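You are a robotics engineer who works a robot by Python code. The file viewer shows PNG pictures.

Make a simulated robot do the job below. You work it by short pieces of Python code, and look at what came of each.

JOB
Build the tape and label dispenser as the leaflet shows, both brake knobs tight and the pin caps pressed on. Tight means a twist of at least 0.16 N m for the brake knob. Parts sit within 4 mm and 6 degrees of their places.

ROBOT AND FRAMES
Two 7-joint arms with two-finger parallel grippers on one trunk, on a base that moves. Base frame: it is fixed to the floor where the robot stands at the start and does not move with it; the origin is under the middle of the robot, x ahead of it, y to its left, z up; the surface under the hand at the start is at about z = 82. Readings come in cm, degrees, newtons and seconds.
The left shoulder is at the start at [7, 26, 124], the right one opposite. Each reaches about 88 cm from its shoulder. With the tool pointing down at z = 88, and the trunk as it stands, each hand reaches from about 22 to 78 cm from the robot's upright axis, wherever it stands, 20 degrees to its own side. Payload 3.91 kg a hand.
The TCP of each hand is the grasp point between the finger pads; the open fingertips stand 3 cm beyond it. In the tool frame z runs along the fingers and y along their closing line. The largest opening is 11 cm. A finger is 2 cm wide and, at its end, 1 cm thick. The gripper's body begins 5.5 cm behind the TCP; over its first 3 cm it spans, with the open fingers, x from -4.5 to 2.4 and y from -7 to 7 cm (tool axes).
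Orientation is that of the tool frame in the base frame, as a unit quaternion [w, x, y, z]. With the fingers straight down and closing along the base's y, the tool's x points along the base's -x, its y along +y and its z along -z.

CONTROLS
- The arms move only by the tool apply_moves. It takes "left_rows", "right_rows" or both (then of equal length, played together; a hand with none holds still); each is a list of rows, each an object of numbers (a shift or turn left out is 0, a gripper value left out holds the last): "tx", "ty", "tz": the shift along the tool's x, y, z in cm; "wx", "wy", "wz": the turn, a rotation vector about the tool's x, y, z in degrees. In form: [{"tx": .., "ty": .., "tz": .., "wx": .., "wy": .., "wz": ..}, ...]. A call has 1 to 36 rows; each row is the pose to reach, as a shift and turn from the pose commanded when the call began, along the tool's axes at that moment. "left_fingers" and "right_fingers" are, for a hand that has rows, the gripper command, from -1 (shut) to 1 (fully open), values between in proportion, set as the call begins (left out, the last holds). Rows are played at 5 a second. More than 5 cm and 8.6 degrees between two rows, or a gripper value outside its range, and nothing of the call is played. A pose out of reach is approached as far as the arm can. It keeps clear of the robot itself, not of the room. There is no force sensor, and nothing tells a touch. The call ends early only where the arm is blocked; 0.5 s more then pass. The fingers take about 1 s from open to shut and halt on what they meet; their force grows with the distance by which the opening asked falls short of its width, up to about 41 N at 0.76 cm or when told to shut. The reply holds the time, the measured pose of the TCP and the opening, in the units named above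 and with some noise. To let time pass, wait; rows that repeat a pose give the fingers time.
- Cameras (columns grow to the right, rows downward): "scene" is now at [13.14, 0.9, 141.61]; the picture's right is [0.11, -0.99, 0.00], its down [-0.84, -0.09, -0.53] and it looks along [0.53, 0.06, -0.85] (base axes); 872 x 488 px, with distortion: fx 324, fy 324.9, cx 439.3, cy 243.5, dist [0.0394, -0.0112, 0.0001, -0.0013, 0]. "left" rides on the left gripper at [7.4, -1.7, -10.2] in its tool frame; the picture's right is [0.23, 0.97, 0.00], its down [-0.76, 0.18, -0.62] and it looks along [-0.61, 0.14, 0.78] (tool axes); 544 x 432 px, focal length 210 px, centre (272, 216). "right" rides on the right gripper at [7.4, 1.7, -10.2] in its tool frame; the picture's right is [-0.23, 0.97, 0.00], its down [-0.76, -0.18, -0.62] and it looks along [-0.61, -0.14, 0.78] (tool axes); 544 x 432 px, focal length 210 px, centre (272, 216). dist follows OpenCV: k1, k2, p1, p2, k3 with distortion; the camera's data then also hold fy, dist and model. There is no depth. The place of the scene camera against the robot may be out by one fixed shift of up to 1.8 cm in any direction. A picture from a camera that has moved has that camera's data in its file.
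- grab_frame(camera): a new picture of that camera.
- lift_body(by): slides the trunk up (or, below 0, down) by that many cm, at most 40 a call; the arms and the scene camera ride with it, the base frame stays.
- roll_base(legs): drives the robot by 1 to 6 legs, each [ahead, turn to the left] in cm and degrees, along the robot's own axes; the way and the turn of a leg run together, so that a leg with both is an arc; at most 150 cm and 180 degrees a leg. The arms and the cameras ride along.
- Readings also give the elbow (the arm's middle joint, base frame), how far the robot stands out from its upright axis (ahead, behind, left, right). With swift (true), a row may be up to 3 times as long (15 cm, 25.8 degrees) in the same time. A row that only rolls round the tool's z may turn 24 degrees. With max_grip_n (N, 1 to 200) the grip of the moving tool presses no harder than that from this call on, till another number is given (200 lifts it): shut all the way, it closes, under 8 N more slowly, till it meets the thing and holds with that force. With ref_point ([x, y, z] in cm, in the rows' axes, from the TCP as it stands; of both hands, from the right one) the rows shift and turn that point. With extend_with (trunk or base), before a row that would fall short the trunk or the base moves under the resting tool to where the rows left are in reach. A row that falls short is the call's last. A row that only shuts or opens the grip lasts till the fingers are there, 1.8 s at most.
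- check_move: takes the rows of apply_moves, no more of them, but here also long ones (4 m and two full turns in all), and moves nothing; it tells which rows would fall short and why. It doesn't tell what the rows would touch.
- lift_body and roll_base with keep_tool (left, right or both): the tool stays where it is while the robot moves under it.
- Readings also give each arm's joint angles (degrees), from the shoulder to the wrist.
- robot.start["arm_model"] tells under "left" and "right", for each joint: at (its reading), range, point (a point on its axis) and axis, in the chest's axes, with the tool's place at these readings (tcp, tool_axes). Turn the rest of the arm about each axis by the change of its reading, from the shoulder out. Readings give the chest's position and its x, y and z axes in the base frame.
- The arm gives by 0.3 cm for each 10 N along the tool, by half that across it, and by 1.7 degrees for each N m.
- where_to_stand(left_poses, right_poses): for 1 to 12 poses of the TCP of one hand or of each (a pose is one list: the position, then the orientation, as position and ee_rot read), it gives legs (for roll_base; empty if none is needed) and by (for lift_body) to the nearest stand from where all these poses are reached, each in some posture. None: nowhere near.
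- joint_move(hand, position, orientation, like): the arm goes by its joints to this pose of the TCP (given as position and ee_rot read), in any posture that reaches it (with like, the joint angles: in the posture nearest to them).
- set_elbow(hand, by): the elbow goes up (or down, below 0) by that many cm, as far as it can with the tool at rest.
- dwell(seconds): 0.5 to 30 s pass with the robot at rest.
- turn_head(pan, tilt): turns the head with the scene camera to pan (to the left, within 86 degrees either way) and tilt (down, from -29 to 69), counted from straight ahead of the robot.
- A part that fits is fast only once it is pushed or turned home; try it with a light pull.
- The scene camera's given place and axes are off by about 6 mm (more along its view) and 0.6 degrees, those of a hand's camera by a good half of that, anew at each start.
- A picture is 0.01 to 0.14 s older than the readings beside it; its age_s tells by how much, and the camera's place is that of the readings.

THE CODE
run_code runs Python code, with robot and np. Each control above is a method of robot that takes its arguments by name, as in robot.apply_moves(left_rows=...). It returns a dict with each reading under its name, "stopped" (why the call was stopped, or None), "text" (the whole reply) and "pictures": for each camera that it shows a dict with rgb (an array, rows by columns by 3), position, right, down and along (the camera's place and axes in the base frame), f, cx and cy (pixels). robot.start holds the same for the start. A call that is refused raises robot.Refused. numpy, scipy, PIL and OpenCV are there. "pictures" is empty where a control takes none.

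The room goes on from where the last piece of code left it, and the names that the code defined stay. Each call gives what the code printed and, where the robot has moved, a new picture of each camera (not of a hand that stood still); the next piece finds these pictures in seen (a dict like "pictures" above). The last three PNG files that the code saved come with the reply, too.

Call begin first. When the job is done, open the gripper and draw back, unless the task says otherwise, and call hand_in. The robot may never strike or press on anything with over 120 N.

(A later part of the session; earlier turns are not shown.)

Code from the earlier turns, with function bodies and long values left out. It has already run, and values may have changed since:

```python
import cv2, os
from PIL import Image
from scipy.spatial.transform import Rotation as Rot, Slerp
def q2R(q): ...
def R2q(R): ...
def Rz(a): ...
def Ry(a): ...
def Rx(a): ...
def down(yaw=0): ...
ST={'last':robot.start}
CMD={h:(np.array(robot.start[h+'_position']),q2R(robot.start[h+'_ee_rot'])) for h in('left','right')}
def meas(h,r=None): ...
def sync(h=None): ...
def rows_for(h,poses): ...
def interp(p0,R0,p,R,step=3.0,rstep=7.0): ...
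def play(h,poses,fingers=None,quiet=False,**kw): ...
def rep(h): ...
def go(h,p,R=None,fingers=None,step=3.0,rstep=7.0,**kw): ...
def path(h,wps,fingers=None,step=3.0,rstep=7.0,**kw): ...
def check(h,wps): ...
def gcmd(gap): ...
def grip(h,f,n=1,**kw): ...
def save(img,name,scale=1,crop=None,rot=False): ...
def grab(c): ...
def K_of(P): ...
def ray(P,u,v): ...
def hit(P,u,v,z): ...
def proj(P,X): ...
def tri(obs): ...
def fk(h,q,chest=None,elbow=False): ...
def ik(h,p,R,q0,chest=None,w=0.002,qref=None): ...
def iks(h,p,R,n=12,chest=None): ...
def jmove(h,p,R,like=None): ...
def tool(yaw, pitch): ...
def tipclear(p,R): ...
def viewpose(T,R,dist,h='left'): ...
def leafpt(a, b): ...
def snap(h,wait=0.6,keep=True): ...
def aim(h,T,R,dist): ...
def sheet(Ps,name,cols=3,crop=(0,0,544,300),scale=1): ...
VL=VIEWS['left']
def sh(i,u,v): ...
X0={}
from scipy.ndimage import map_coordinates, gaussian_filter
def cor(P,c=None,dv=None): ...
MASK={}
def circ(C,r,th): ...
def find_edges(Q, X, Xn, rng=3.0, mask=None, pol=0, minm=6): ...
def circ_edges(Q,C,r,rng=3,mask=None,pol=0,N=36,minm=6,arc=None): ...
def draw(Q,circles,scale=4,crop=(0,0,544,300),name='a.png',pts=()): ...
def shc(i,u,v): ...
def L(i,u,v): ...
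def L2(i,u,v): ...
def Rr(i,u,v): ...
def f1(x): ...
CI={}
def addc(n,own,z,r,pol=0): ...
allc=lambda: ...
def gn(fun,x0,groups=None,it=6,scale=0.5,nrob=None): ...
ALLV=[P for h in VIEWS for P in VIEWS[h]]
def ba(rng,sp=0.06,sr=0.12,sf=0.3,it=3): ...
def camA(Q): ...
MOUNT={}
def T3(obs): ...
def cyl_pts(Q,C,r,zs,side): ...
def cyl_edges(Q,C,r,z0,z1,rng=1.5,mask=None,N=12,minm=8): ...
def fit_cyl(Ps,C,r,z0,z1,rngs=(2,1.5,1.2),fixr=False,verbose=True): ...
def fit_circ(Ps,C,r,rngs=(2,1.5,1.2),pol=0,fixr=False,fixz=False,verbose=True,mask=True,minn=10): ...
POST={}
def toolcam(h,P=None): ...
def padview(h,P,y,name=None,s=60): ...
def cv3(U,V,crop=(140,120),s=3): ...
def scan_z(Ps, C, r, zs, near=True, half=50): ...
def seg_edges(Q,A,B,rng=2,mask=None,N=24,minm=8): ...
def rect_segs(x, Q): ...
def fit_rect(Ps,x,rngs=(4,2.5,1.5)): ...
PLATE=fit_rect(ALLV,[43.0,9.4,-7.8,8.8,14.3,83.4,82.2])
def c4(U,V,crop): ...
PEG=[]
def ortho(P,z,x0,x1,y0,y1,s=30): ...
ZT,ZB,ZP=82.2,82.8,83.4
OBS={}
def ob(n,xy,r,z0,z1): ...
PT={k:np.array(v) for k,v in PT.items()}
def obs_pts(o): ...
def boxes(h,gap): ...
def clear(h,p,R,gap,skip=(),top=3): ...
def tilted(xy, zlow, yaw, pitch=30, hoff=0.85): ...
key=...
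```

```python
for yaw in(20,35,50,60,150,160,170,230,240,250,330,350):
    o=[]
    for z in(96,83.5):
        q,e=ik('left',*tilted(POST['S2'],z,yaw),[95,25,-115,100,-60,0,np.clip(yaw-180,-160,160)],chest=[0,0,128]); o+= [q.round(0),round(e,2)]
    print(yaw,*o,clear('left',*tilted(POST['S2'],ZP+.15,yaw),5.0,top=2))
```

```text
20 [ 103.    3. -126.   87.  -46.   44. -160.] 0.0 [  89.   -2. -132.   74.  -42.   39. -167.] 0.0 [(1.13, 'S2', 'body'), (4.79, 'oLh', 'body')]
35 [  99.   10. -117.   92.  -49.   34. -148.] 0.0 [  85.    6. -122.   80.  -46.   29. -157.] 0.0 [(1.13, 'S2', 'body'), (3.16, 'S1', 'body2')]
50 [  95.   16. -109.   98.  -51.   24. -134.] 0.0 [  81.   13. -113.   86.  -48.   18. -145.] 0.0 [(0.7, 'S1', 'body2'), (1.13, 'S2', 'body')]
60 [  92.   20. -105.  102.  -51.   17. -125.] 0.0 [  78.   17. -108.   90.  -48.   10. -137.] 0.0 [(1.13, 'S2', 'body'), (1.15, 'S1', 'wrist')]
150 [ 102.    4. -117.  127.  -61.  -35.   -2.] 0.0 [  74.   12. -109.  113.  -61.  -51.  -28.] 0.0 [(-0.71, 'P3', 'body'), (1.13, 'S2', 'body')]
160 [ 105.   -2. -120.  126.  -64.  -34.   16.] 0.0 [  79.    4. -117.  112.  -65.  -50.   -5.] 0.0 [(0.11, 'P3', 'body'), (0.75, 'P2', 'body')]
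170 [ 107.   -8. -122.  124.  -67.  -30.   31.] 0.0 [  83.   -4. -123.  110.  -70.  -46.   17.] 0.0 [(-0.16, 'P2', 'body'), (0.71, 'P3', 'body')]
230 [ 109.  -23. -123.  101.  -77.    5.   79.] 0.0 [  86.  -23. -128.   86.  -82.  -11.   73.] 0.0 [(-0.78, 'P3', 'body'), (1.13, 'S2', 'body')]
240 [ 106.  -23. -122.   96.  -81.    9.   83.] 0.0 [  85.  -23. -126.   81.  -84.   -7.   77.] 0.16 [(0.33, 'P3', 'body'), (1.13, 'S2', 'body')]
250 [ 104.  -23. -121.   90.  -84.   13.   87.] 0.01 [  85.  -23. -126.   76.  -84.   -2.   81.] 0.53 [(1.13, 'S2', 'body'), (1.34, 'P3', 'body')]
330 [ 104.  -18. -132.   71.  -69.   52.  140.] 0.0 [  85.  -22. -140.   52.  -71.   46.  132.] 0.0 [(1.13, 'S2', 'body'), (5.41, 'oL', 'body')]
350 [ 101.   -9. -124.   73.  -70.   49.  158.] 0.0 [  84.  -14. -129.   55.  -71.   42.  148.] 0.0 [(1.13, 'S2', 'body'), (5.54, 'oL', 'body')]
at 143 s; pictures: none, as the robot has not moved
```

```python
FC={}
for n in('w1','w2'): FC[n]=[(np.r_[PT[n],83.6],1.2,-1),(np.r_[PT[n],83.6],.445,1)]
for n in('c1','c2'): FC[n]=[(np.r_[PT[n],83.59],1.89,-1),(np.r_[PT[n],83.6],.445,1)]
for n in('wr1','wr2','g'): FC[n]=[(np.r_[PT[n],87.6],1.1,-1),(np.r_[PT[n],87.61],.345,1)]
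for n in('s1','s2'): FC[n]=[(np.r_[PT[n],84.8],.47,1)]
for n in('b1','b2','oL','oS'): c=CI[n+'o']; FC[n]=[(np.r_[X0[n][:2],c['z']],c['r'],0)]
FC['Y']=[(np.r_[PT['Y'],86.78],2.907,0),(np.r_[PT['Y'],86.79],1.277,1)]
FCYL={'S1':(.385,84,94.5),'S2':(.385,84,94.5),'P1':(.285,85,89.7),'P2':(.285,85,89.7),'P3':(.285,85,89.7)}
def hull_mask(Q,pts,m):
    pts=pts[((pts-Q['position'])@Q['along'])>0.8]
    if len(pts)>2: cv2.fillConvexPoly(m,cv2.convexHull(np.clip(proj(Q,pts),-3000,3000).astype(np.int32)),1)
def gmask(h,gap,held=None):
    m=np.zeros((432,544),np.uint8); Q=toolcam(h)
    poly=np.array([(0,262),(50,213),(85,213),(155,230),(350,254),(440,270),(480,335),(544,400),(544,432),(0,432)])
    if h=='right': poly[:,0]=543-poly[:,0]
    cv2.fillPoly(m,[poly],1)
    for n,c,hw,Rb in boxes(h,gap)[:4]:
        hull_mask(Q,c+np.array([[a,b,d] for a in(-1,1) for b in(-1,1) for d in(-1,1)])*hw,m)
    if held is not None: hull_mask(Q,held,m)
    return cv2.dilate(m,np.ones((7,7),np.uint8))
def tcp_of(Q,h):
    t,Rm=MOUNT[h]; R=camA(Q)@Rm.T; return Q['position']-R@t,R
def refine(P,held=None,rngs=(3,2,1.3),verbose=True,useplate=True):
    h=P['hand']; mask=gmask(h,P['gap'],held); dv=np.zeros(6)
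    Q0=cor(P,dv=dv); A0=camA(Q0)
    def mk(dv):
        A=Rot.from_rotvec(dv[:3],degrees=True).as_matrix()@A0; return dict(Q0,position=Q0['position']+dv[3:],right=A[:,0],down=A[:,1],along=A[:,2])
    for rng in rngs:
        Q=mk(dv); Xs=[];Es=[];used={}
        def occl(X,own):
            o=Q['position']; bad=np.zeros(len(X),bool)
            for n,(x,y,r,z0,z1) in OBS.items():
                if n==own or n==own+'h' or n==own+'c': continue
                d=o-X; dd=(d[:,:2]**2).sum(1)+1e-9
                ta=np.clip((z0-X[:,2])/d[:,2],0.003,1); tb=np.clip((z1-X[:,2])/d[:,2],0,1)
                t=np.clip(((np.array([x,y])-X[:,:2])*d[:,:2]).sum(1)/dd,ta,np.maximum(ta,tb))
                bad|=(tb>ta)&(np.linalg.norm(X[:,:2]+d[:,:2]*t[:,None]-[x,y],axis=1)<r+0.2)
            return bad
        def add(n,X,e):
            k=~occl(X,n)
            if k.sum()>=5: Xs.append(X[k]);Es.append(e[k]);used[n]=used.get(n,0)+int(k.sum())
        for n,cs in FC.items():
            for C,r,pol in cs:
                e=circ_edges(Q,C,r,min(rng,2) if r<.6 else rng,mask,pol,N=16 if r<.6 else 32,minm=10)
                if len(e)>=8: add(n,circ(C,r,e[:,0]),e[:,1:5])
        for n,(r,z0,z1) in FCYL.items():
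            e=cyl_edges(Q,POST[n],r,z0,z1,min(rng,2),mask,N=16)
            if len(e)>=6: add(n,cyl_pts(Q,POST[n],r,e[:,0],e[:,6]),e[:,1:5])
        if useplate:
          for k,(A,B) in enumerate(rect_segs(PLATE,Q)):
            e=seg_edges(Q,A,B,rng,mask,N=30)
            if len(e)>=5: add('pl%d'%k,A+(B-A)*e[:,:1],e[:,1:5])
        if not Xs: print('no features'); break
        X=np.vstack(Xs);E=np.vstack(Es)
        f=lambda dv:np.r_[((proj(mk(dv),X)-E[:,:2])*E[:,2:4]).sum(1),dv/np.array([.12]*3+[.08]*3)*0.7]
        dv,res,Cv=gn(f,dv,it=3,scale=max(.3,rng/4),nrob=len(X))
    P['dv']=dv; p,R=tcp_of(cor(P),h); P['tcp']=(p,R)
    if verbose: print('refine med %.2f'%np.median(np.abs(res[:len(X)])),used,'tcp-cmd',(p-P['cmd'][0]).round(3).tolist(),'rot',Rot.from_matrix(R@P['cmd'][1].T).as_rotvec(degrees=True),'dv',dv)
    return p,R
path('left',[([56,30,112],tool(171,40)),([46,35,114],tool(170,30))])
go('right',[42,-30,120],tool(180,10))
r=robot.lift_body(by=-11); ST['last']=r; print(r['chest position'],r['left_position'],r['right_position'])
for h in CMD: CMD[h]=(CMD[h][0]+[0,0,-11],CMD[h][1]); rep(h)
p,R=tilted(PT['c2'],ZB+.15,170)
go('left',p+[0,0,5],R,fingers=gcmd(5.2)); P=snap('left',keep=False); refine(P)
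draw(cor(P),[(c[0],c[1]) for cs in FC.values() for c in cs],2.5)
```

```text
left pos [ 45.92  35.08 114.01] err [-0.08  0.08  0.01] roterr [-0.1  -0.13  0.12] gap 11.02 t 145.2
right pos [ 41.95 -29.98 120.07] err [-0.05  0.02  0.07] roterr [-0.02 -0.21  0.23] gap 10.98 t 146.3
[-0.0, -0.0, 129.92] [46.05, 35.07, 103.01] [42.03, -30.04, 109.05]
left pos [ 46.05  35.07 103.01] err [0.05 0.07 0.01] roterr [-0.17 -0.01 -0.02] gap 11.02 t 148.2
right pos [ 42.03 -30.04 109.05] err [ 0.03 -0.04  0.05] roterr [-0.02 -0.21  0.23] gap 10.98 t 148.2
left pos [43.41 35.51 91.13] err [ 0.02 -0.01  0.08] roterr [0.05 0.22 0.15] gap 5.23 t 149.7
refine med 0.13 {'w2': 41, 'c1': 39, 'c2': 48, 's1': 16, 's2': 13, 'b1': 9, 'S1': 18, 'P1': 21, 'P2': 18, 'pl0': 17, 'pl1': 25, 'pl2': 11} tcp-cmd [0.059, 0.027, -0.009] rot [0.01 0.24 0.13] dv [-0.    0.08 -0.05 -0.02  0.07  0.04]
at 150 s; pictures: scene, right, left, a.png
```

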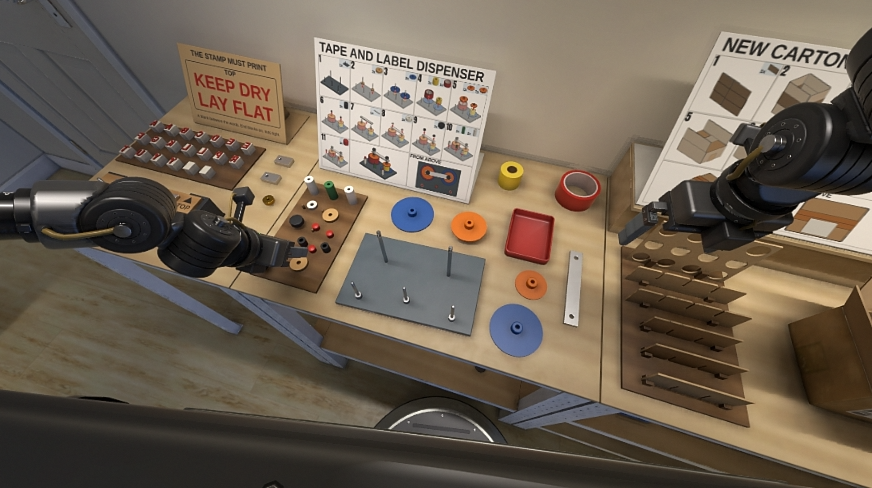

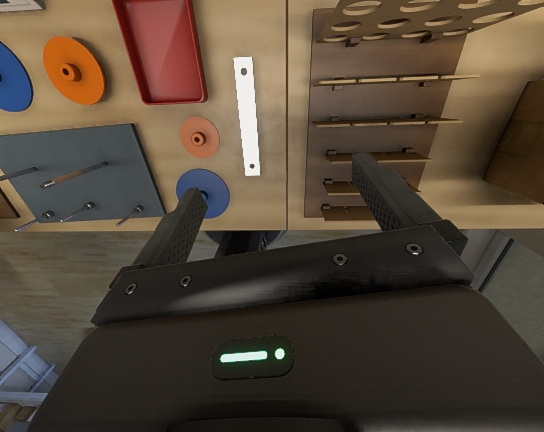

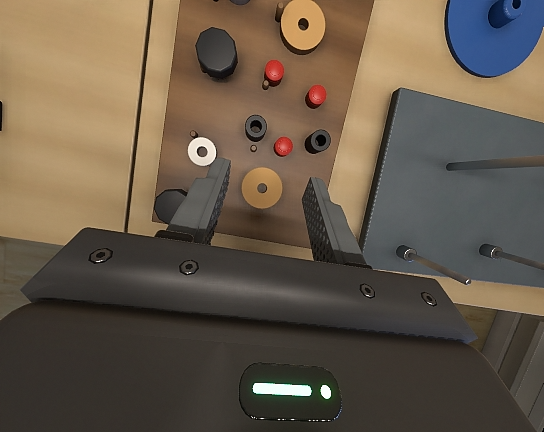

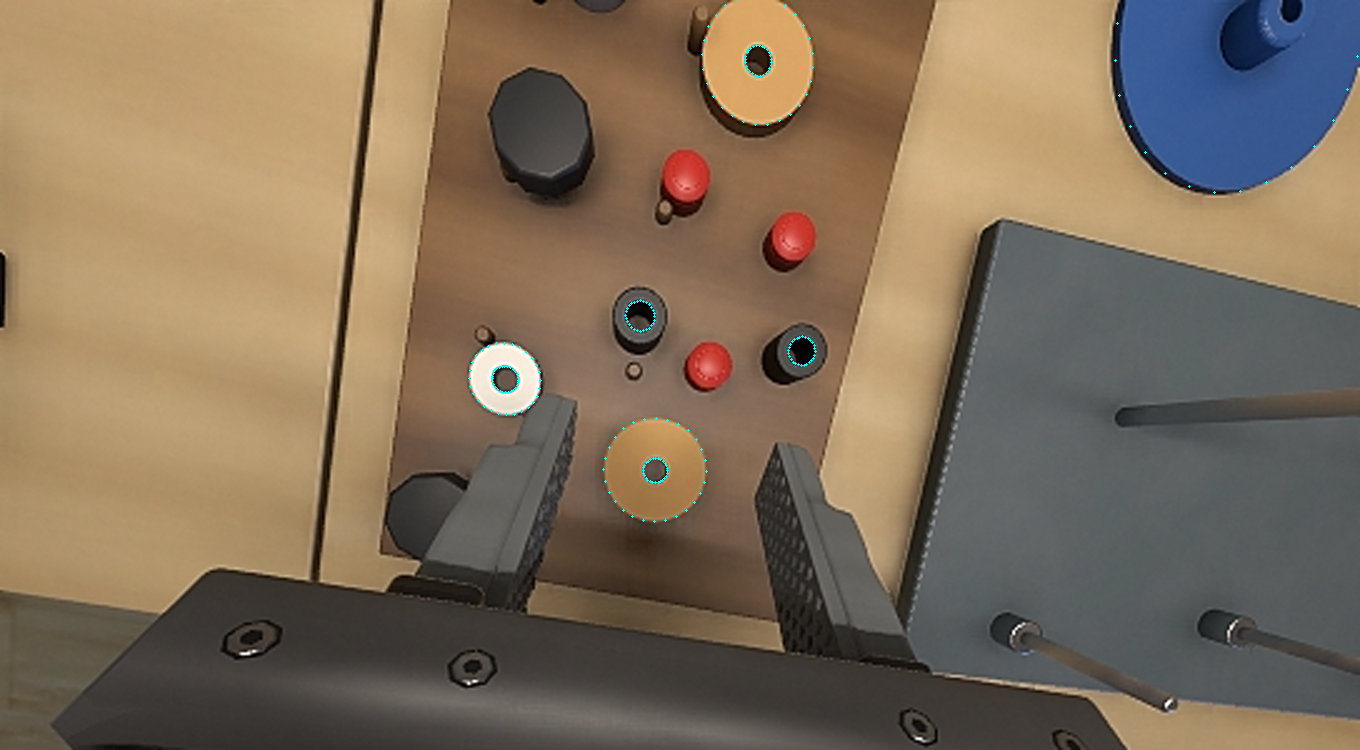

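```python
def in_frame(Q,c,Rp):
    return dict(Q,position=Rp.T@(Q['position']-c),right=Rp.T@Q['right'],down=Rp.T@Q['down'],along=Rp.T@Q['along'])
HELD={}
def fit_held(P,H,rngs=(3,2,1.3),sz=0.1,st=2.0,verbose=True):
    # H: c,R = part frame in the tool frame ; circles [(z,r,pol)] ; cyls [(r,z0,z1)]
    h=P['hand']; Qt=toolcam(h,P); mask=gmask(h,P['gap']); x=np.zeros(5)
    def pose(x): return H['c']+H['R']@x[:3], H['R']@Rot.from_rotvec([x[3],x[4],0],degrees=True).as_matrix()
    for rng in rngs:
        Q=in_frame(Qt,*pose(x)); Xs=[];Es=[];cnt=[]
        for z,r,pol in H['circles']:
            e=circ_edges(Q,(0,0,z),r,min(rng,2.2) if r<.6 else rng,mask,pol,N=32 if r<.6 else 60,minm=8); cnt.append(len(e))
            if len(e): Xs.append(circ((0,0,z),r,e[:,0]));Es.append(e[:,1:5])
        for r,z0,z1 in H.get('cyls',[]):
            e=cyl_edges(Q,(0,0),r,z0,z1,rng,mask); cnt.append(len(e))
            if len(e): Xs.append(cyl_pts(Q,(0,0),r,e[:,0],e[:,6]));Es.append(e[:,1:5])
        X=np.vstack(Xs);E=np.vstack(Es)
        f=lambda x:np.r_[((proj(in_frame(Qt,*pose(x)),X)-E[:,:2])*E[:,2:4]).sum(1),x/np.array([.5,.5,sz,st,st])*0.7]
        x,res,Cv=gn(f,x,it=3,scale=max(.3,rng/4),nrob=len(X))
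    if verbose: print('held: med %.2f'%np.median(np.abs(res[:len(X)])),cnt,'shift',x[:3].round(3).tolist(),'tilt',x[3:],'c',pose(x)[0].round(3).tolist())
    c,Rp=pose(x); return dict(H,c=c,R=Rp)
def hold(h,top,tcp,circles,rad,depth,cyls=()):
    p,R=tcp; HELD[h]=dict(c=R.T@(np.array(top)-p),R=R.T.copy(),circles=circles,rad=rad,depth=depth,cyls=list(cyls))
def held_pts(H):
    th=np.linspace(0,2*np.pi,24); X=np.vstack([circ((0,0,z),H['rad'],th) for z in(0,-H['depth'])]); return X@H['R'].T+H['c']
def draw_held(P,H,name='a.png',crop=(170,100,370,270),scale=5,extra=()):
    Q=in_frame(toolcam(P['hand'],P),H['c'],H['R']); a=draw(Q,[((0,0,z),r) for z,r,_ in H['circles']],scale,crop,None)
    Qw=cor(P)
    for C,r in extra:
        for p in (proj(Qw,circ(C,r,np.linspace(0,2*np.pi,16,endpoint=False)))-np.array(crop[:2])+.5)*scale-.5: cv2.circle(a,(int(round(p[0])),int(round(p[1]))),1,(255,0,255),-1)
    if name: Image.fromarray(a).save(name)
    return a
p,R=tilted(PT['c2'],ZB+.12,170); off=P['tcp'][0]-P['cmd'][0]
go('left',p-off+[0,0,1],R,step=1.5); go('left',p-off,R,step=.5)
P=snap('left',keep=False); tcp=refine(P); Pa=P
grip('left',-1,n=2,max_grip_n=15)
del FC['c2']; del OBS['c2']
hold('left',(*PT['c2'],83.6),tcp,[(0,1.89,-1),(0,.445,1)],1.9,.8)
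P=snap('left',keep=False); print(P['gap']); fit_held(P,HELD['left']); Pb=P
go('left',p+[0,0,5],R,step=1); P=snap('left',keep=False); print(P['gap']); H=fit_held(P,HELD['left'])
Image.fromarray(np.hstack([draw_held(PP,H,None,scale=3) for PP in(Pa,Pb,P)])).save('a.png')
```

```text
left pos [43.32 35.56 86.95] err [-0.01  0.07 -0.08] roterr [0.05 0.22 0.15] gap 5.23 t 151.2
left pos [43.09 35.61 86.44] err [-0.24  0.12  0.41] roterr [-0.47 -0.21  0.14] gap 5.27 t 151.9
refine med 0.13 {'w2': 48, 's1': 15, 's2': 16, 'S1': 6, 'P1': 27, 'pl0': 9, 'pl1': 26} tcp-cmd [-0.029, 0.073, 0.499] rot [-0.65 -0.19  0.19] dv [ 0.11 -0.02  0.01  0.13  0.08  0.05]
left pos [43.24 35.17 86.63] err [-0.09 -0.32  0.6 ] roterr [-0.55  0.02 -0.36] gap 1.28 t 156.7
1.28
held: med 0.22 [0, 4] shift [0.134, -0.075, 0.0] tilt [-0. -0.] c [-0.535, 0.054, 3.077]
left pos [43.2  35.61 91.04] err [-0.19  0.09  0.02] roterr [-0.1  -0.13  0.12] gap 1.21 t 158.8
1.21
held: med 0.06 [0, 2] shift [0.088, -0.133, 0.001] tilt [-0. -0.] c [-0.566, 0.119, 3.059]
at 159 s; pictures: scene, left, a.png
```

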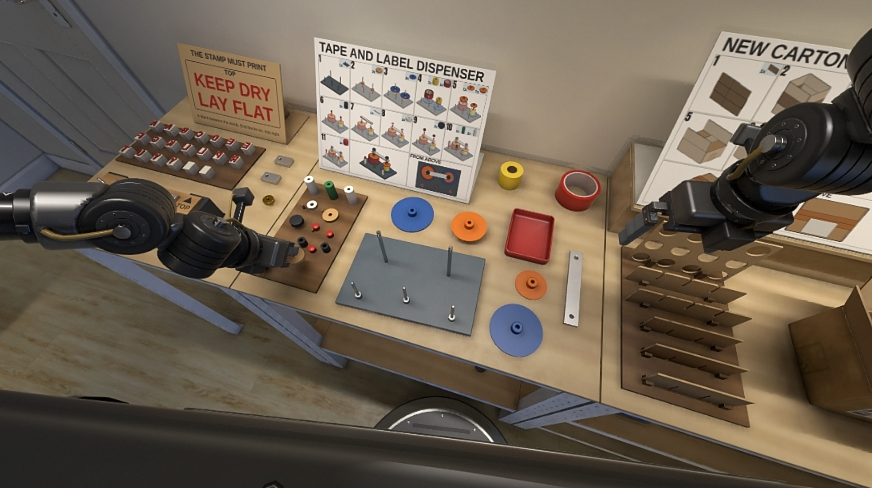

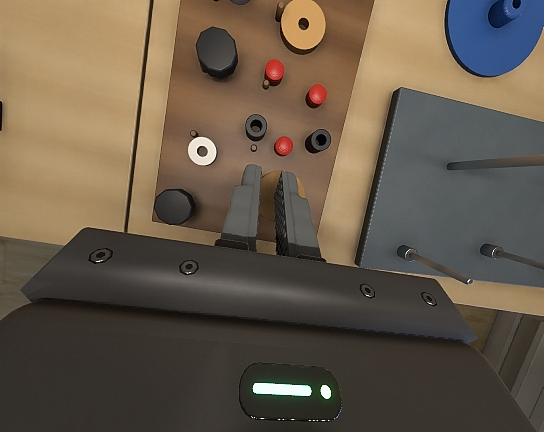

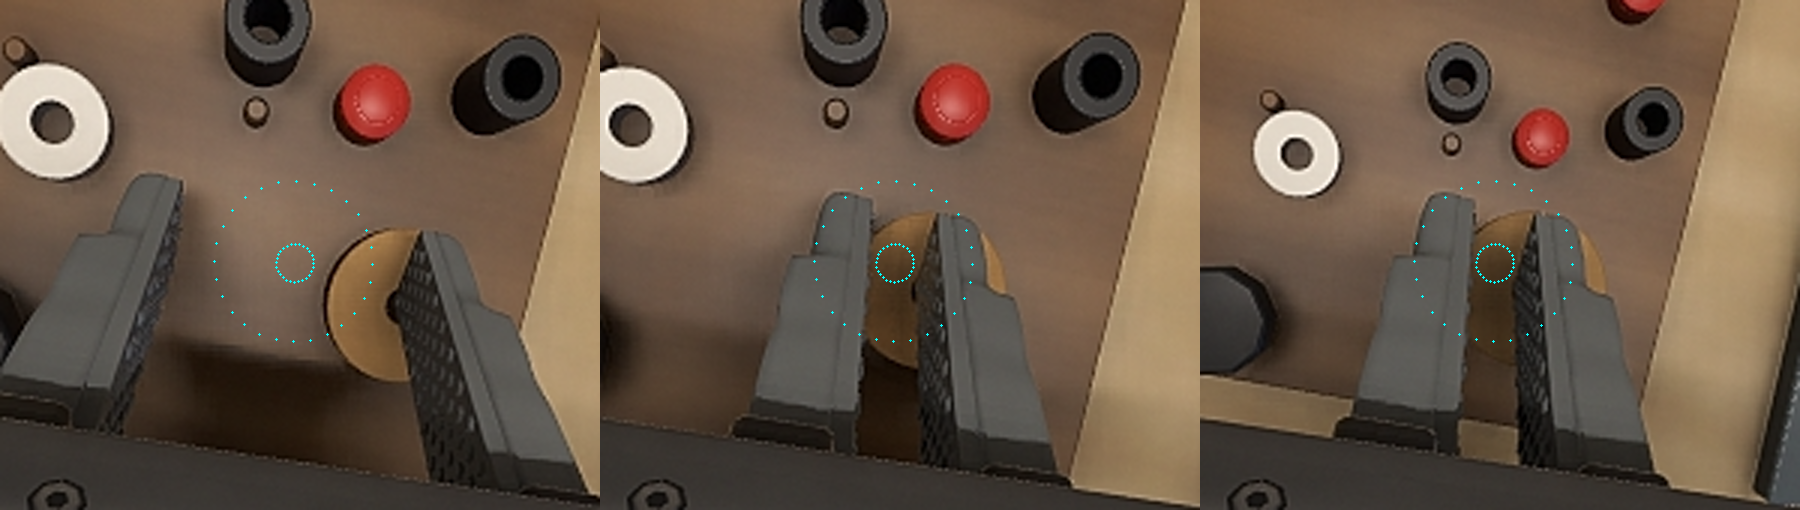

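```python
save(seen['scene'],'a.png',8,(255,215,345,295)); save(P,'b.png',7,(210,140,350,260)); save(Pa,'c.png',2)
print(ST['last']['text'])
```

```text
clock: 159.4
left_position: [43.21, 35.61, 91.02]
left_ee_rot: [0.023, 0.962, -0.083, 0.259]
left_finger_gap: 1.21
left_joint angles: [74.7, 67.3, -111.7, 126.6, -33.8, -43.5, -62.6]
left_elbow: [23.57, 59.91, 124.26]
right_position: [42.11, -29.94, 109.01]
right_ee_rot: [0.0, 0.996, 0.002, 0.088]
right_finger_gap: 10.98
right_joint angles: [118.6, 47.1, -117.6, 137.1, -71.5, -1.4, -3.3]
right_elbow: [32.13, -51.76, 141.9]
trunk travel left (down, up): [-81.0, 13.0]
robot x, y, heading: [0.02, -0.16, 0.1]
stands out: [49.9, 28.4, 67.2, 59.5]
chest position: [-0.05, 0.05, 130.01]
chest axes: [[1.0, 0.0, -0.0002], [0.0, 1.0, -0.0001], [0.0002, 0.0001, 1.0]]
head pan, tilt: [6.1, 58.0]
at 159 s; pictures: a.png, b.png, c.png
```

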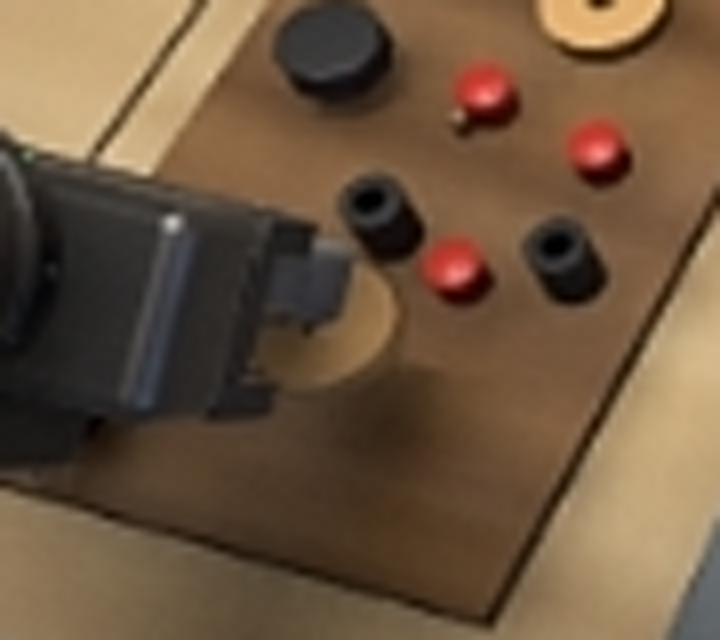

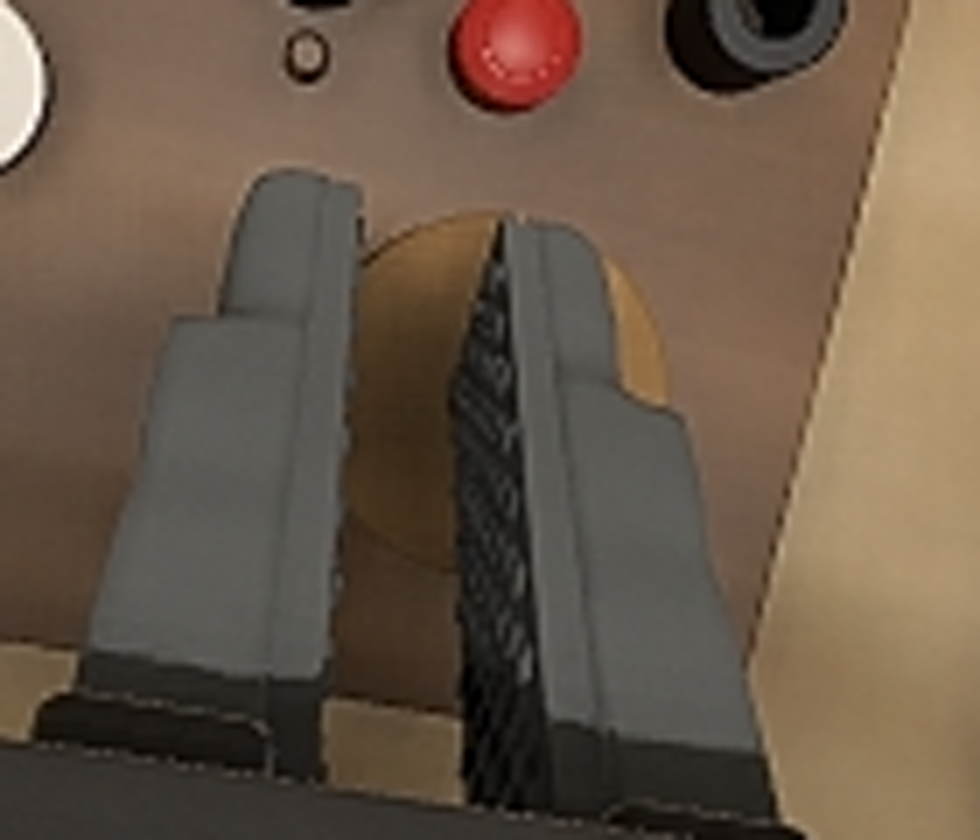

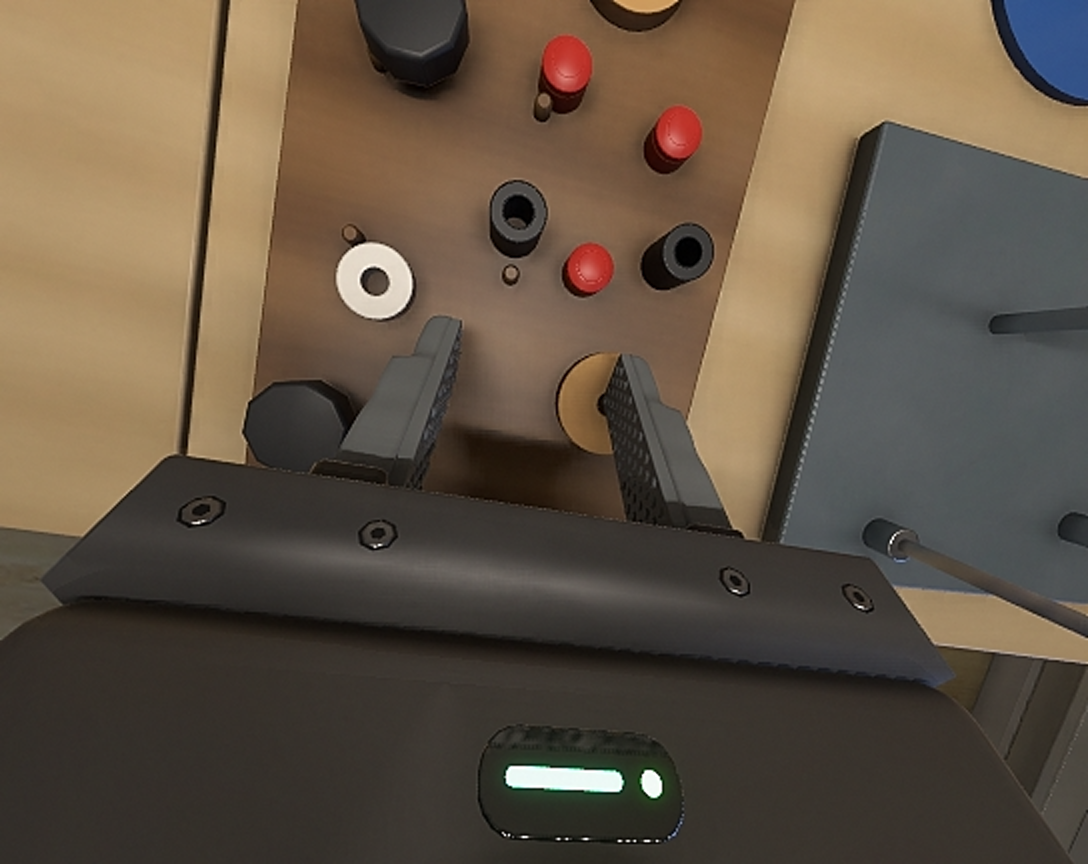

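```python
p,R=tilted(PT['c2'],ZB+.12,170)
go('left',p+[0,0,1.2],R,step=1.3); go('left',p+[0,0,.58],R,step=.3)
grip('left',gcmd(1.9),n=3); Pa=snap('left',keep=False)
go('left',p+[0,0,3],R,step=.6); grip('left',gcmd(5.6),n=2); P=snap('left',keep=False); refine(P)
sheet([Pa,P],'a.png',cols=2,crop=(170,100,370,270),scale=4)
```

```text
left pos [43.25 35.68 87.24] err [-0.14  0.16  0.02] roterr [-0.09 -0.02  0.12] gap 1.21 t 160.4
left pos [43.34 35.59 86.69] err [-0.05  0.07  0.09] roterr [ 0.02 -0.03  0.15] gap 1.21 t 161.3
left pos [43.35 35.6  86.68] err [-0.04  0.08  0.08] roterr [-0.13 -0.24  0.23] gap 1.89 t 162.3
left pos [43.4  35.55 89.08] err [0.01 0.03 0.06] roterr [-0.1  -0.13  0.12] gap 1.91 t 164.3
left pos [43.42 35.55 89.06] err [0.03 0.03 0.04] roterr [-0.1  -0.13  0.12] gap 5.58 t 165.3
refine med 0.14 {'w2': 42, 'c1': 25, 's1': 16, 's2': 16, 'S1': 12, 'P1': 24, 'P2': 7, 'pl0': 13, 'pl1': 26, 'pl2': 6} tcp-cmd [0.012, 0.079, -0.022] rot [-0.03 -0.11  0.16] dv [-0.    0.03 -0.01  0.09 -0.01  0.04]
at 166 s; pictures: scene, left, a.png
```

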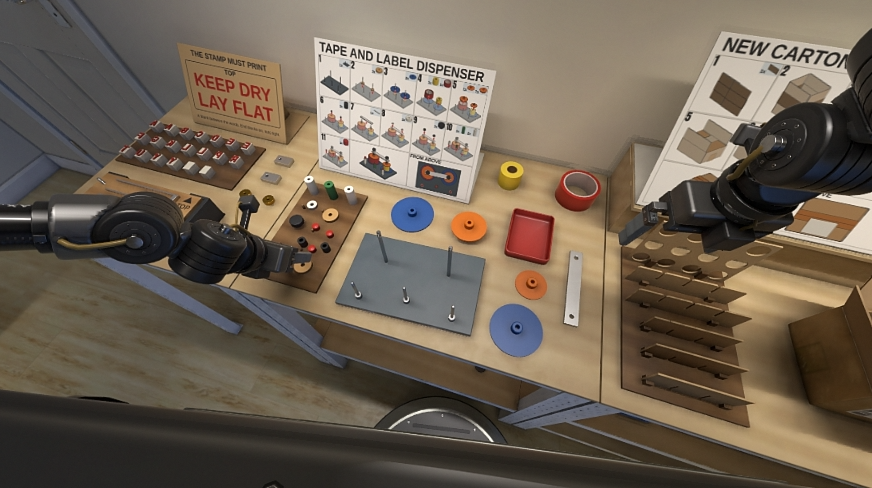

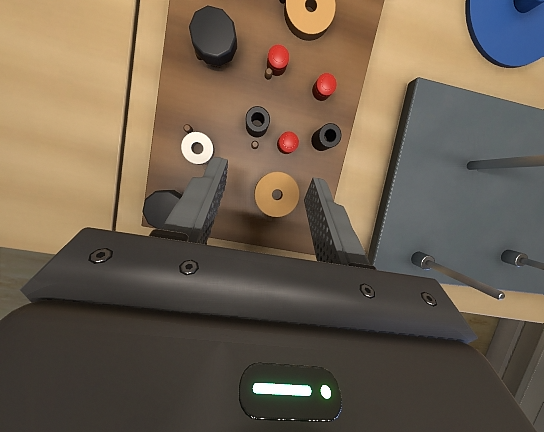

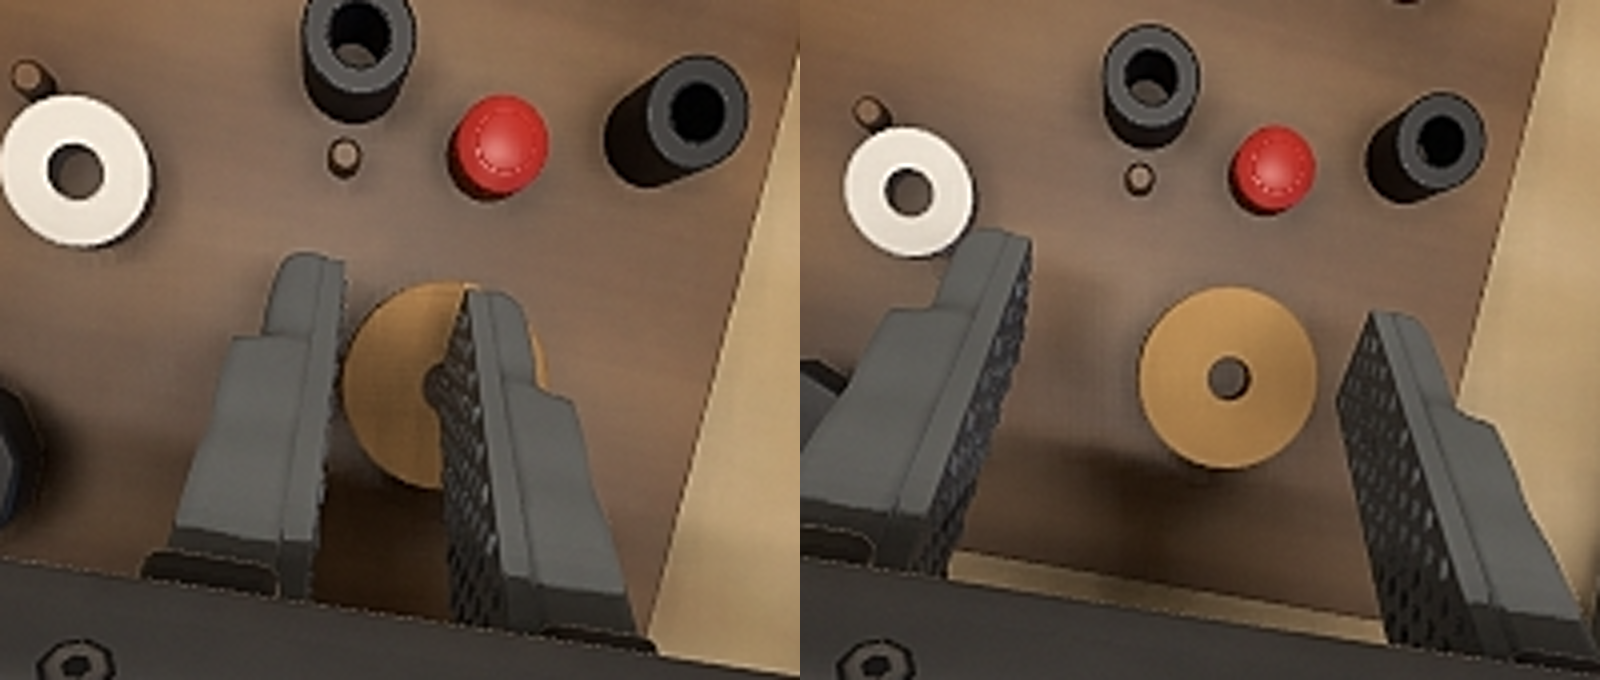

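```python
def find_part(P,xy,circles,search=3.5,cyls=(),verbose=True,maskheld=None):
    # circles: [(z_world,r,pol)]
    Q=cor(P); mask=gmask(P['hand'],P['gap'],maskheld); img=gaussian_filter(P['rgb'].astype(float),(0.7,0.7,0))
    xy=np.array(xy[:2],float)
    if search>0:
        g=np.arange(-search,search+.01,0.08); GX,GY=np.meshgrid(g,g); Cs=np.c_[GX.ravel(),GY.ravel()]+xy; sc=np.zeros(len(Cs))
        th=np.linspace(0,2*np.pi,24,endpoint=False)
        for z,r,pol in circles:
            v=[]
            for rr in(r-0.1,r+0.1):
                X=np.c_[Cs,np.full(len(Cs),z)][:,None]+circ((0,0,0),rr,th)[None]; uv=proj(Q,X.reshape(-1,3))
                iu=np.clip(uv[:,0].round().astype(int),0,543); iv=np.clip(uv[:,1].round().astype(int),0,431); v.append(img[iv,iu]); ok=(mask[iv,iu]==0)&(iv>0)
            d=v[1]-v[0]; m=np.linalg.norm(d,axis=1)*ok
            if pol: m=m*(np.sign(d.sum(1))==pol)
            sc+=np.sqrt(np.minimum(m,80)).reshape(len(Cs),-1).mean(1)
        xy=Cs[np.argmax(sc)]
    for rng in(2.5,1.8,1.3):
        Xs=[];Es=[]
        for z,r,pol in circles:
            e=circ_edges(Q,(*xy,z),r,rng,mask,pol,N=24 if r<.6 else 48,minm=8)
            if len(e): Xs.append(circ((0,0,z),r,e[:,0]));Es.append(e[:,1:5])
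        for r,z0,z1 in cyls:
            e=cyl_edges(Q,xy,r,z0,z1,rng,mask)
            if len(e): Xs.append(cyl_pts(Q,xy,r,e[:,0],e[:,6])-[*xy,0]);Es.append(e[:,1:5])
        if not Xs: return xy,0,9
        X=np.vstack(Xs);E=np.vstack(Es)
        xy,res,_=gn(lambda x:((proj(Q,X+[*x,0])-E[:,:2])*E[:,2:4]).sum(1),xy,it=3,scale=.4)
    if verbose: print('part at',xy.round(3).tolist(),'n',len(res),'med %.2f'%np.median(np.abs(res)))
    return xy,len(res),np.median(np.abs(res))
SPEC={'c':dict(top=83.6,circles=[(0,1.89,-1),(0,.445,1)],rad=1.9,depth=.8,w=3.78)}
def pick(h,n,sp,yaw,pitch,zlow,gap,force=15,hoff=.85,stages=(4,1.6),lift=5,search=3.5,minn=20):
    FC.pop(n,None); xy=PT[n].copy(); cs=[(sp['top']+z,r,pol) for z,r,pol in sp['circles']]; cy=[(r,sp['top']+a,sp['top']+b) for r,a,b in sp.get('cyls',[])]
    off=np.zeros(3); hs=list(stages)+[0]; i=0; tries=0; pics=[]
    while i<len(hs):
        p,R=tilted(xy,zlow,yaw,pitch,hoff)
        c=clear(h,p,R,gap,skip=[n,n+'h'],top=1)
        if c and c[0][0]<0.15: print('too tight',c); return None
        go(h,p+[0,0,hs[i]]-off,R,fingers=gcmd(gap) if i==0 and tries==0 else None,step=(3 if i==0 else 1.0 if hs[i] else .5),quiet=True)
        P=snap(h,keep=False); tcp=refine(P,verbose=False); off=tcp[0]-P['cmd'][0]; pics.append(P)
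        x2,nn,med=find_part(P,xy,cs,search=search if i<len(hs)-1 else 0.6,cyls=cy)
        print(' h',hs[i],'off',off,'moved',x2-xy)
        if nn<minn or med>.45 or abs(off[2])>.3: print('unsure, stop'); sheet(pics,'a.png',cols=2,crop=(150,80,390,280),scale=3); return None
        d=np.linalg.norm(x2-xy); xy=x2; PT[n]=xy.copy(); tries+=1
        if d>.25 and hs[i]==0: print('moved at the last step, stop'); sheet(pics,'a.png',cols=2,crop=(150,80,390,280),scale=3); return None
        if d>.25 and tries<7: continue
        i+=1
    grip(h,-1,n=2,max_grip_n=force)
    hold(h,(*xy,sp['top']),tcp,sp['circles'],sp['rad'],sp['depth'],sp.get('cyls',()))
    H=HELD[h]; H['c']=H['c']-H['R'][:,0]*0  
    ax=H['c']+H['R'][:,2]*0; H['c'][1]=0.0
    P=snap(h,keep=False); print('gap',P['gap']); pics=[pics[-1],P]
    if abs(P['gap']-sp['w'])>.45: print('odd gap, stop'); sheet(pics,'a.png',cols=2,crop=(150,80,390,280),scale=3); return None
    OBS.pop(n,None); OBS.pop(n+'h',None)
    p0=CMD[h][0]; path(h,[(p0+[0,0,.6],None)],step=.3,quiet=True); go(h,p0+[0,0,lift],step=1.5,quiet=True)
    P=snap(h,keep=False); pics.append(P); print('gap',P['gap']); HELD[h]=fit_held(P,H)
    Image.fromarray(np.hstack([draw_held(PP,HELD[h],None,scale=3) for PP in pics])).save('a.png')
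    return P
P=pick('left','c2',SPEC['c'],170,30,ZB+.12,5.4)
```

```text
part at [43.762, 34.285] n 72 med 0.14
 h 4 off [ 0.06  0.05 -0.05] moved [-0.47 -1.09]
part at [43.768, 34.281] n 72 med 0.14
 h 4 off [ 0.04  0.01 -0.01] moved [ 0.01 -0.  ]
part at [43.77, 34.284] n 72 med 0.17
 h 1.6 off [ 0.05  0.04 -0.06] moved [0. 0.]
part at [43.766, 34.277] n 72 med 0.17
 h 0 off [ 0.03  0.05 -0.07] moved [-0.   -0.01]
left pos [42.93 34.4  85.91] err [ 0.04  0.01 -0.17] roterr [-0.21 -0.12  0.09] gap 3.44 t 174.6
gap 3.44
gap 3.44
held: med 0.16 [34, 32] shift [-0.007, -0.011, -0.003] tilt [ 0.08 -0.08] c [-0.465, 0.012, 2.514]
at 178 s; pictures: scene, left, a.png
```

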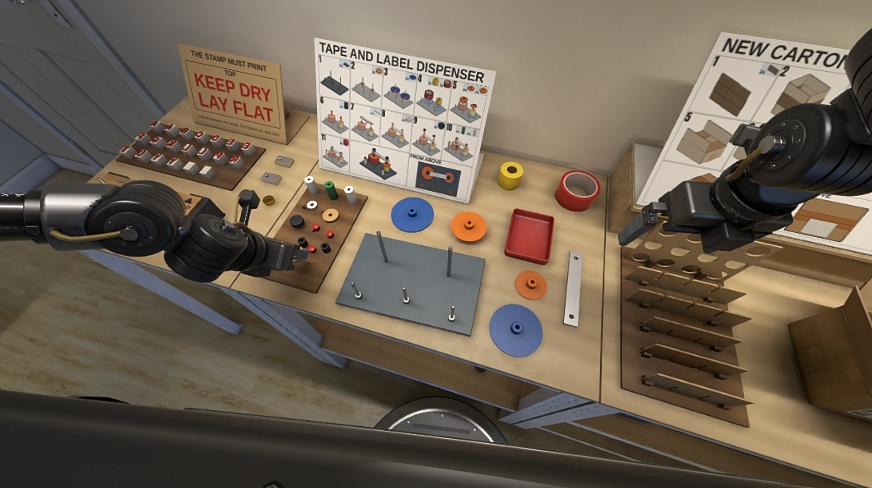

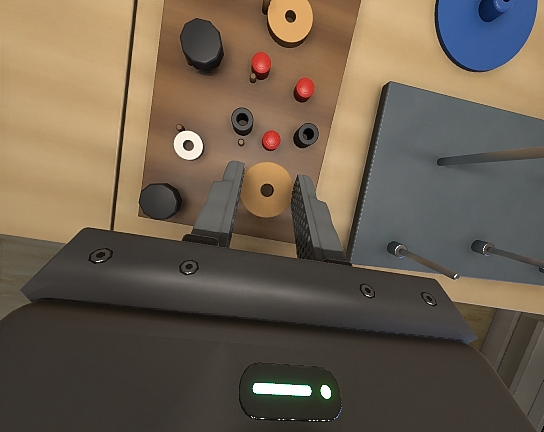

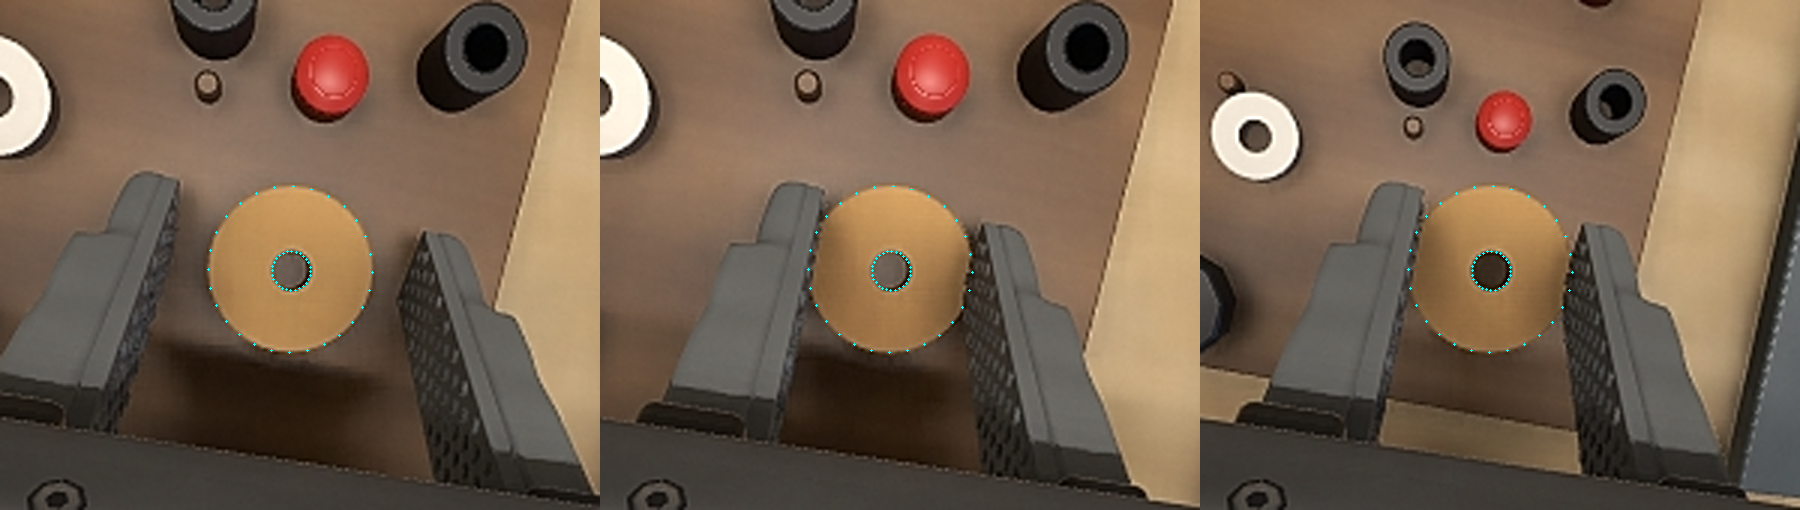

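```python
def level(H,R):
    n=R@H['R'][:,2]; ax=np.cross(n,[0,0,1]); return Rot.from_rotvec(ax/max(np.linalg.norm(ax),1e-9)*np.arcsin(np.linalg.norm(ax))).as_matrix()@R
def pose_for(H,top,R):
    R=level(H,R); return np.array(top,float)-R@H['c'],R
def look(h,xy,verbose=True,refit=True,useplate=True,**kw):
    P=snap(h,keep=False); H=fit_held(P,HELD[h],verbose=False,**kw) if refit else HELD[h]
    p,R=refine(P,held_pts(H),verbose=False,useplate=useplate); top=p+R@H['c']; ax=R@H['R'][:,2]; bot=top-ax*H['depth']
    slip=HELD[h]['R'].T@(H['c']-HELD[h]['c'])
    if verbose: print('  bottom z %.2f'%bot[2],'xy err',(bot[:2]-xy[:2]).round(3).tolist(),'tilt',np.degrees(ax[:2]),'slip',slip,'tcp-cmd',p-P['cmd'][0],'gap',P['gap'])
    P['H']=H; P['bot']=bot; P['slip']=slip
    return P
def align(h,xy,zbot,tol=.025,n=4,**kw):
    for i in range(n):
        P=look(h,xy,**kw); e=np.r_[xy[:2],zbot]-P['bot']
        if np.linalg.norm(e[:2])<tol and abs(e[2])<.12: break
        if i<n-1: go(h,CMD[h][0]+e,step=.6,quiet=True)
    return P
H=HELD['left']; R=tool(70,30); S=POST['S1']
p,R=pose_for(H,[S[0],S[1],95.4+1.5+.8],R)
path('left',[(CMD['left'][0]*[1,1,0]+[0,0,103],None),(np.r_[45,26,103],tool(120,30)),(np.r_[p[:2],103],R),(p,R)],step=2.5)
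P=align('left',S,95.4+1.5); Pa=P
go('left',CMD['left'][0]+[0,0,-1.2],step=.6,quiet=True); P=align('left',S,95.4+.3)
Image.fromarray(np.hstack([draw_held(PP,PP['H'],None,crop=(220,140,320,240),scale=8,extra=[(S,.385)]) for PP in(Pa,P)])).save('a.png')
```

```text
left pos [47.2  17.06 99.96] err [ 0.15  0.01 -0.15] roterr [-0.16 -0.02  0.28] gap 3.44 t 182.7
  bottom z 96.72 xy err [0.065, 0.002] tilt [-0.03  0.33] slip [-0.01 -0.02 -0.05] tcp-cmd [ 0.07  0.   -0.13] gap 3.44
  bottom z 96.89 xy err [-0.055, 0.007] tilt [-0.31  0.27] slip [-0.01 -0.02 -0.05] tcp-cmd [ 0.02  0.01 -0.14] gap 3.44
  bottom z 96.89 xy err [-0.056, 0.005] tilt [-0.31  0.34] slip [-0.01 -0.02 -0.05] tcp-cmd [-0.03  0.02 -0.15] gap 3.44
  bottom z 97.02 xy err [0.08, -0.004] tilt [-0.07  0.25] slip [-0.01 -0.02 -0.05] tcp-cmd [ 0.04  0.01 -0.03] gap 3.44
  bottom z 95.74 xy err [0.041, -0.008] tilt [-0.01  0.24] slip [-0.01 -0.01 -0.05] tcp-cmd [ 0.    0.01 -0.11] gap 3.44
  bottom z 95.74 xy err [0.04, -0.005] tilt [-0.02  0.24] slip [-0.01 -0.02 -0.05] tcp-cmd [ 0.04  0.   -0.06] gap 3.44
  bottom z 95.73 xy err [-0.043, 0.091] tilt [-0.18  0.33] slip [-0.01 -0.02 -0.05] tcp-cmd [ 0.    0.09 -0.03] gap 3.44
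  bottom z 95.65 xy err [0.017, -0.025] tilt [0.   0.39] slip [-0.01 -0.01 -0.04] tcp-cmd [ 0.01  0.06 -0.09] gap 3.44
at 191 s; pictures: scene, left, a.png
```

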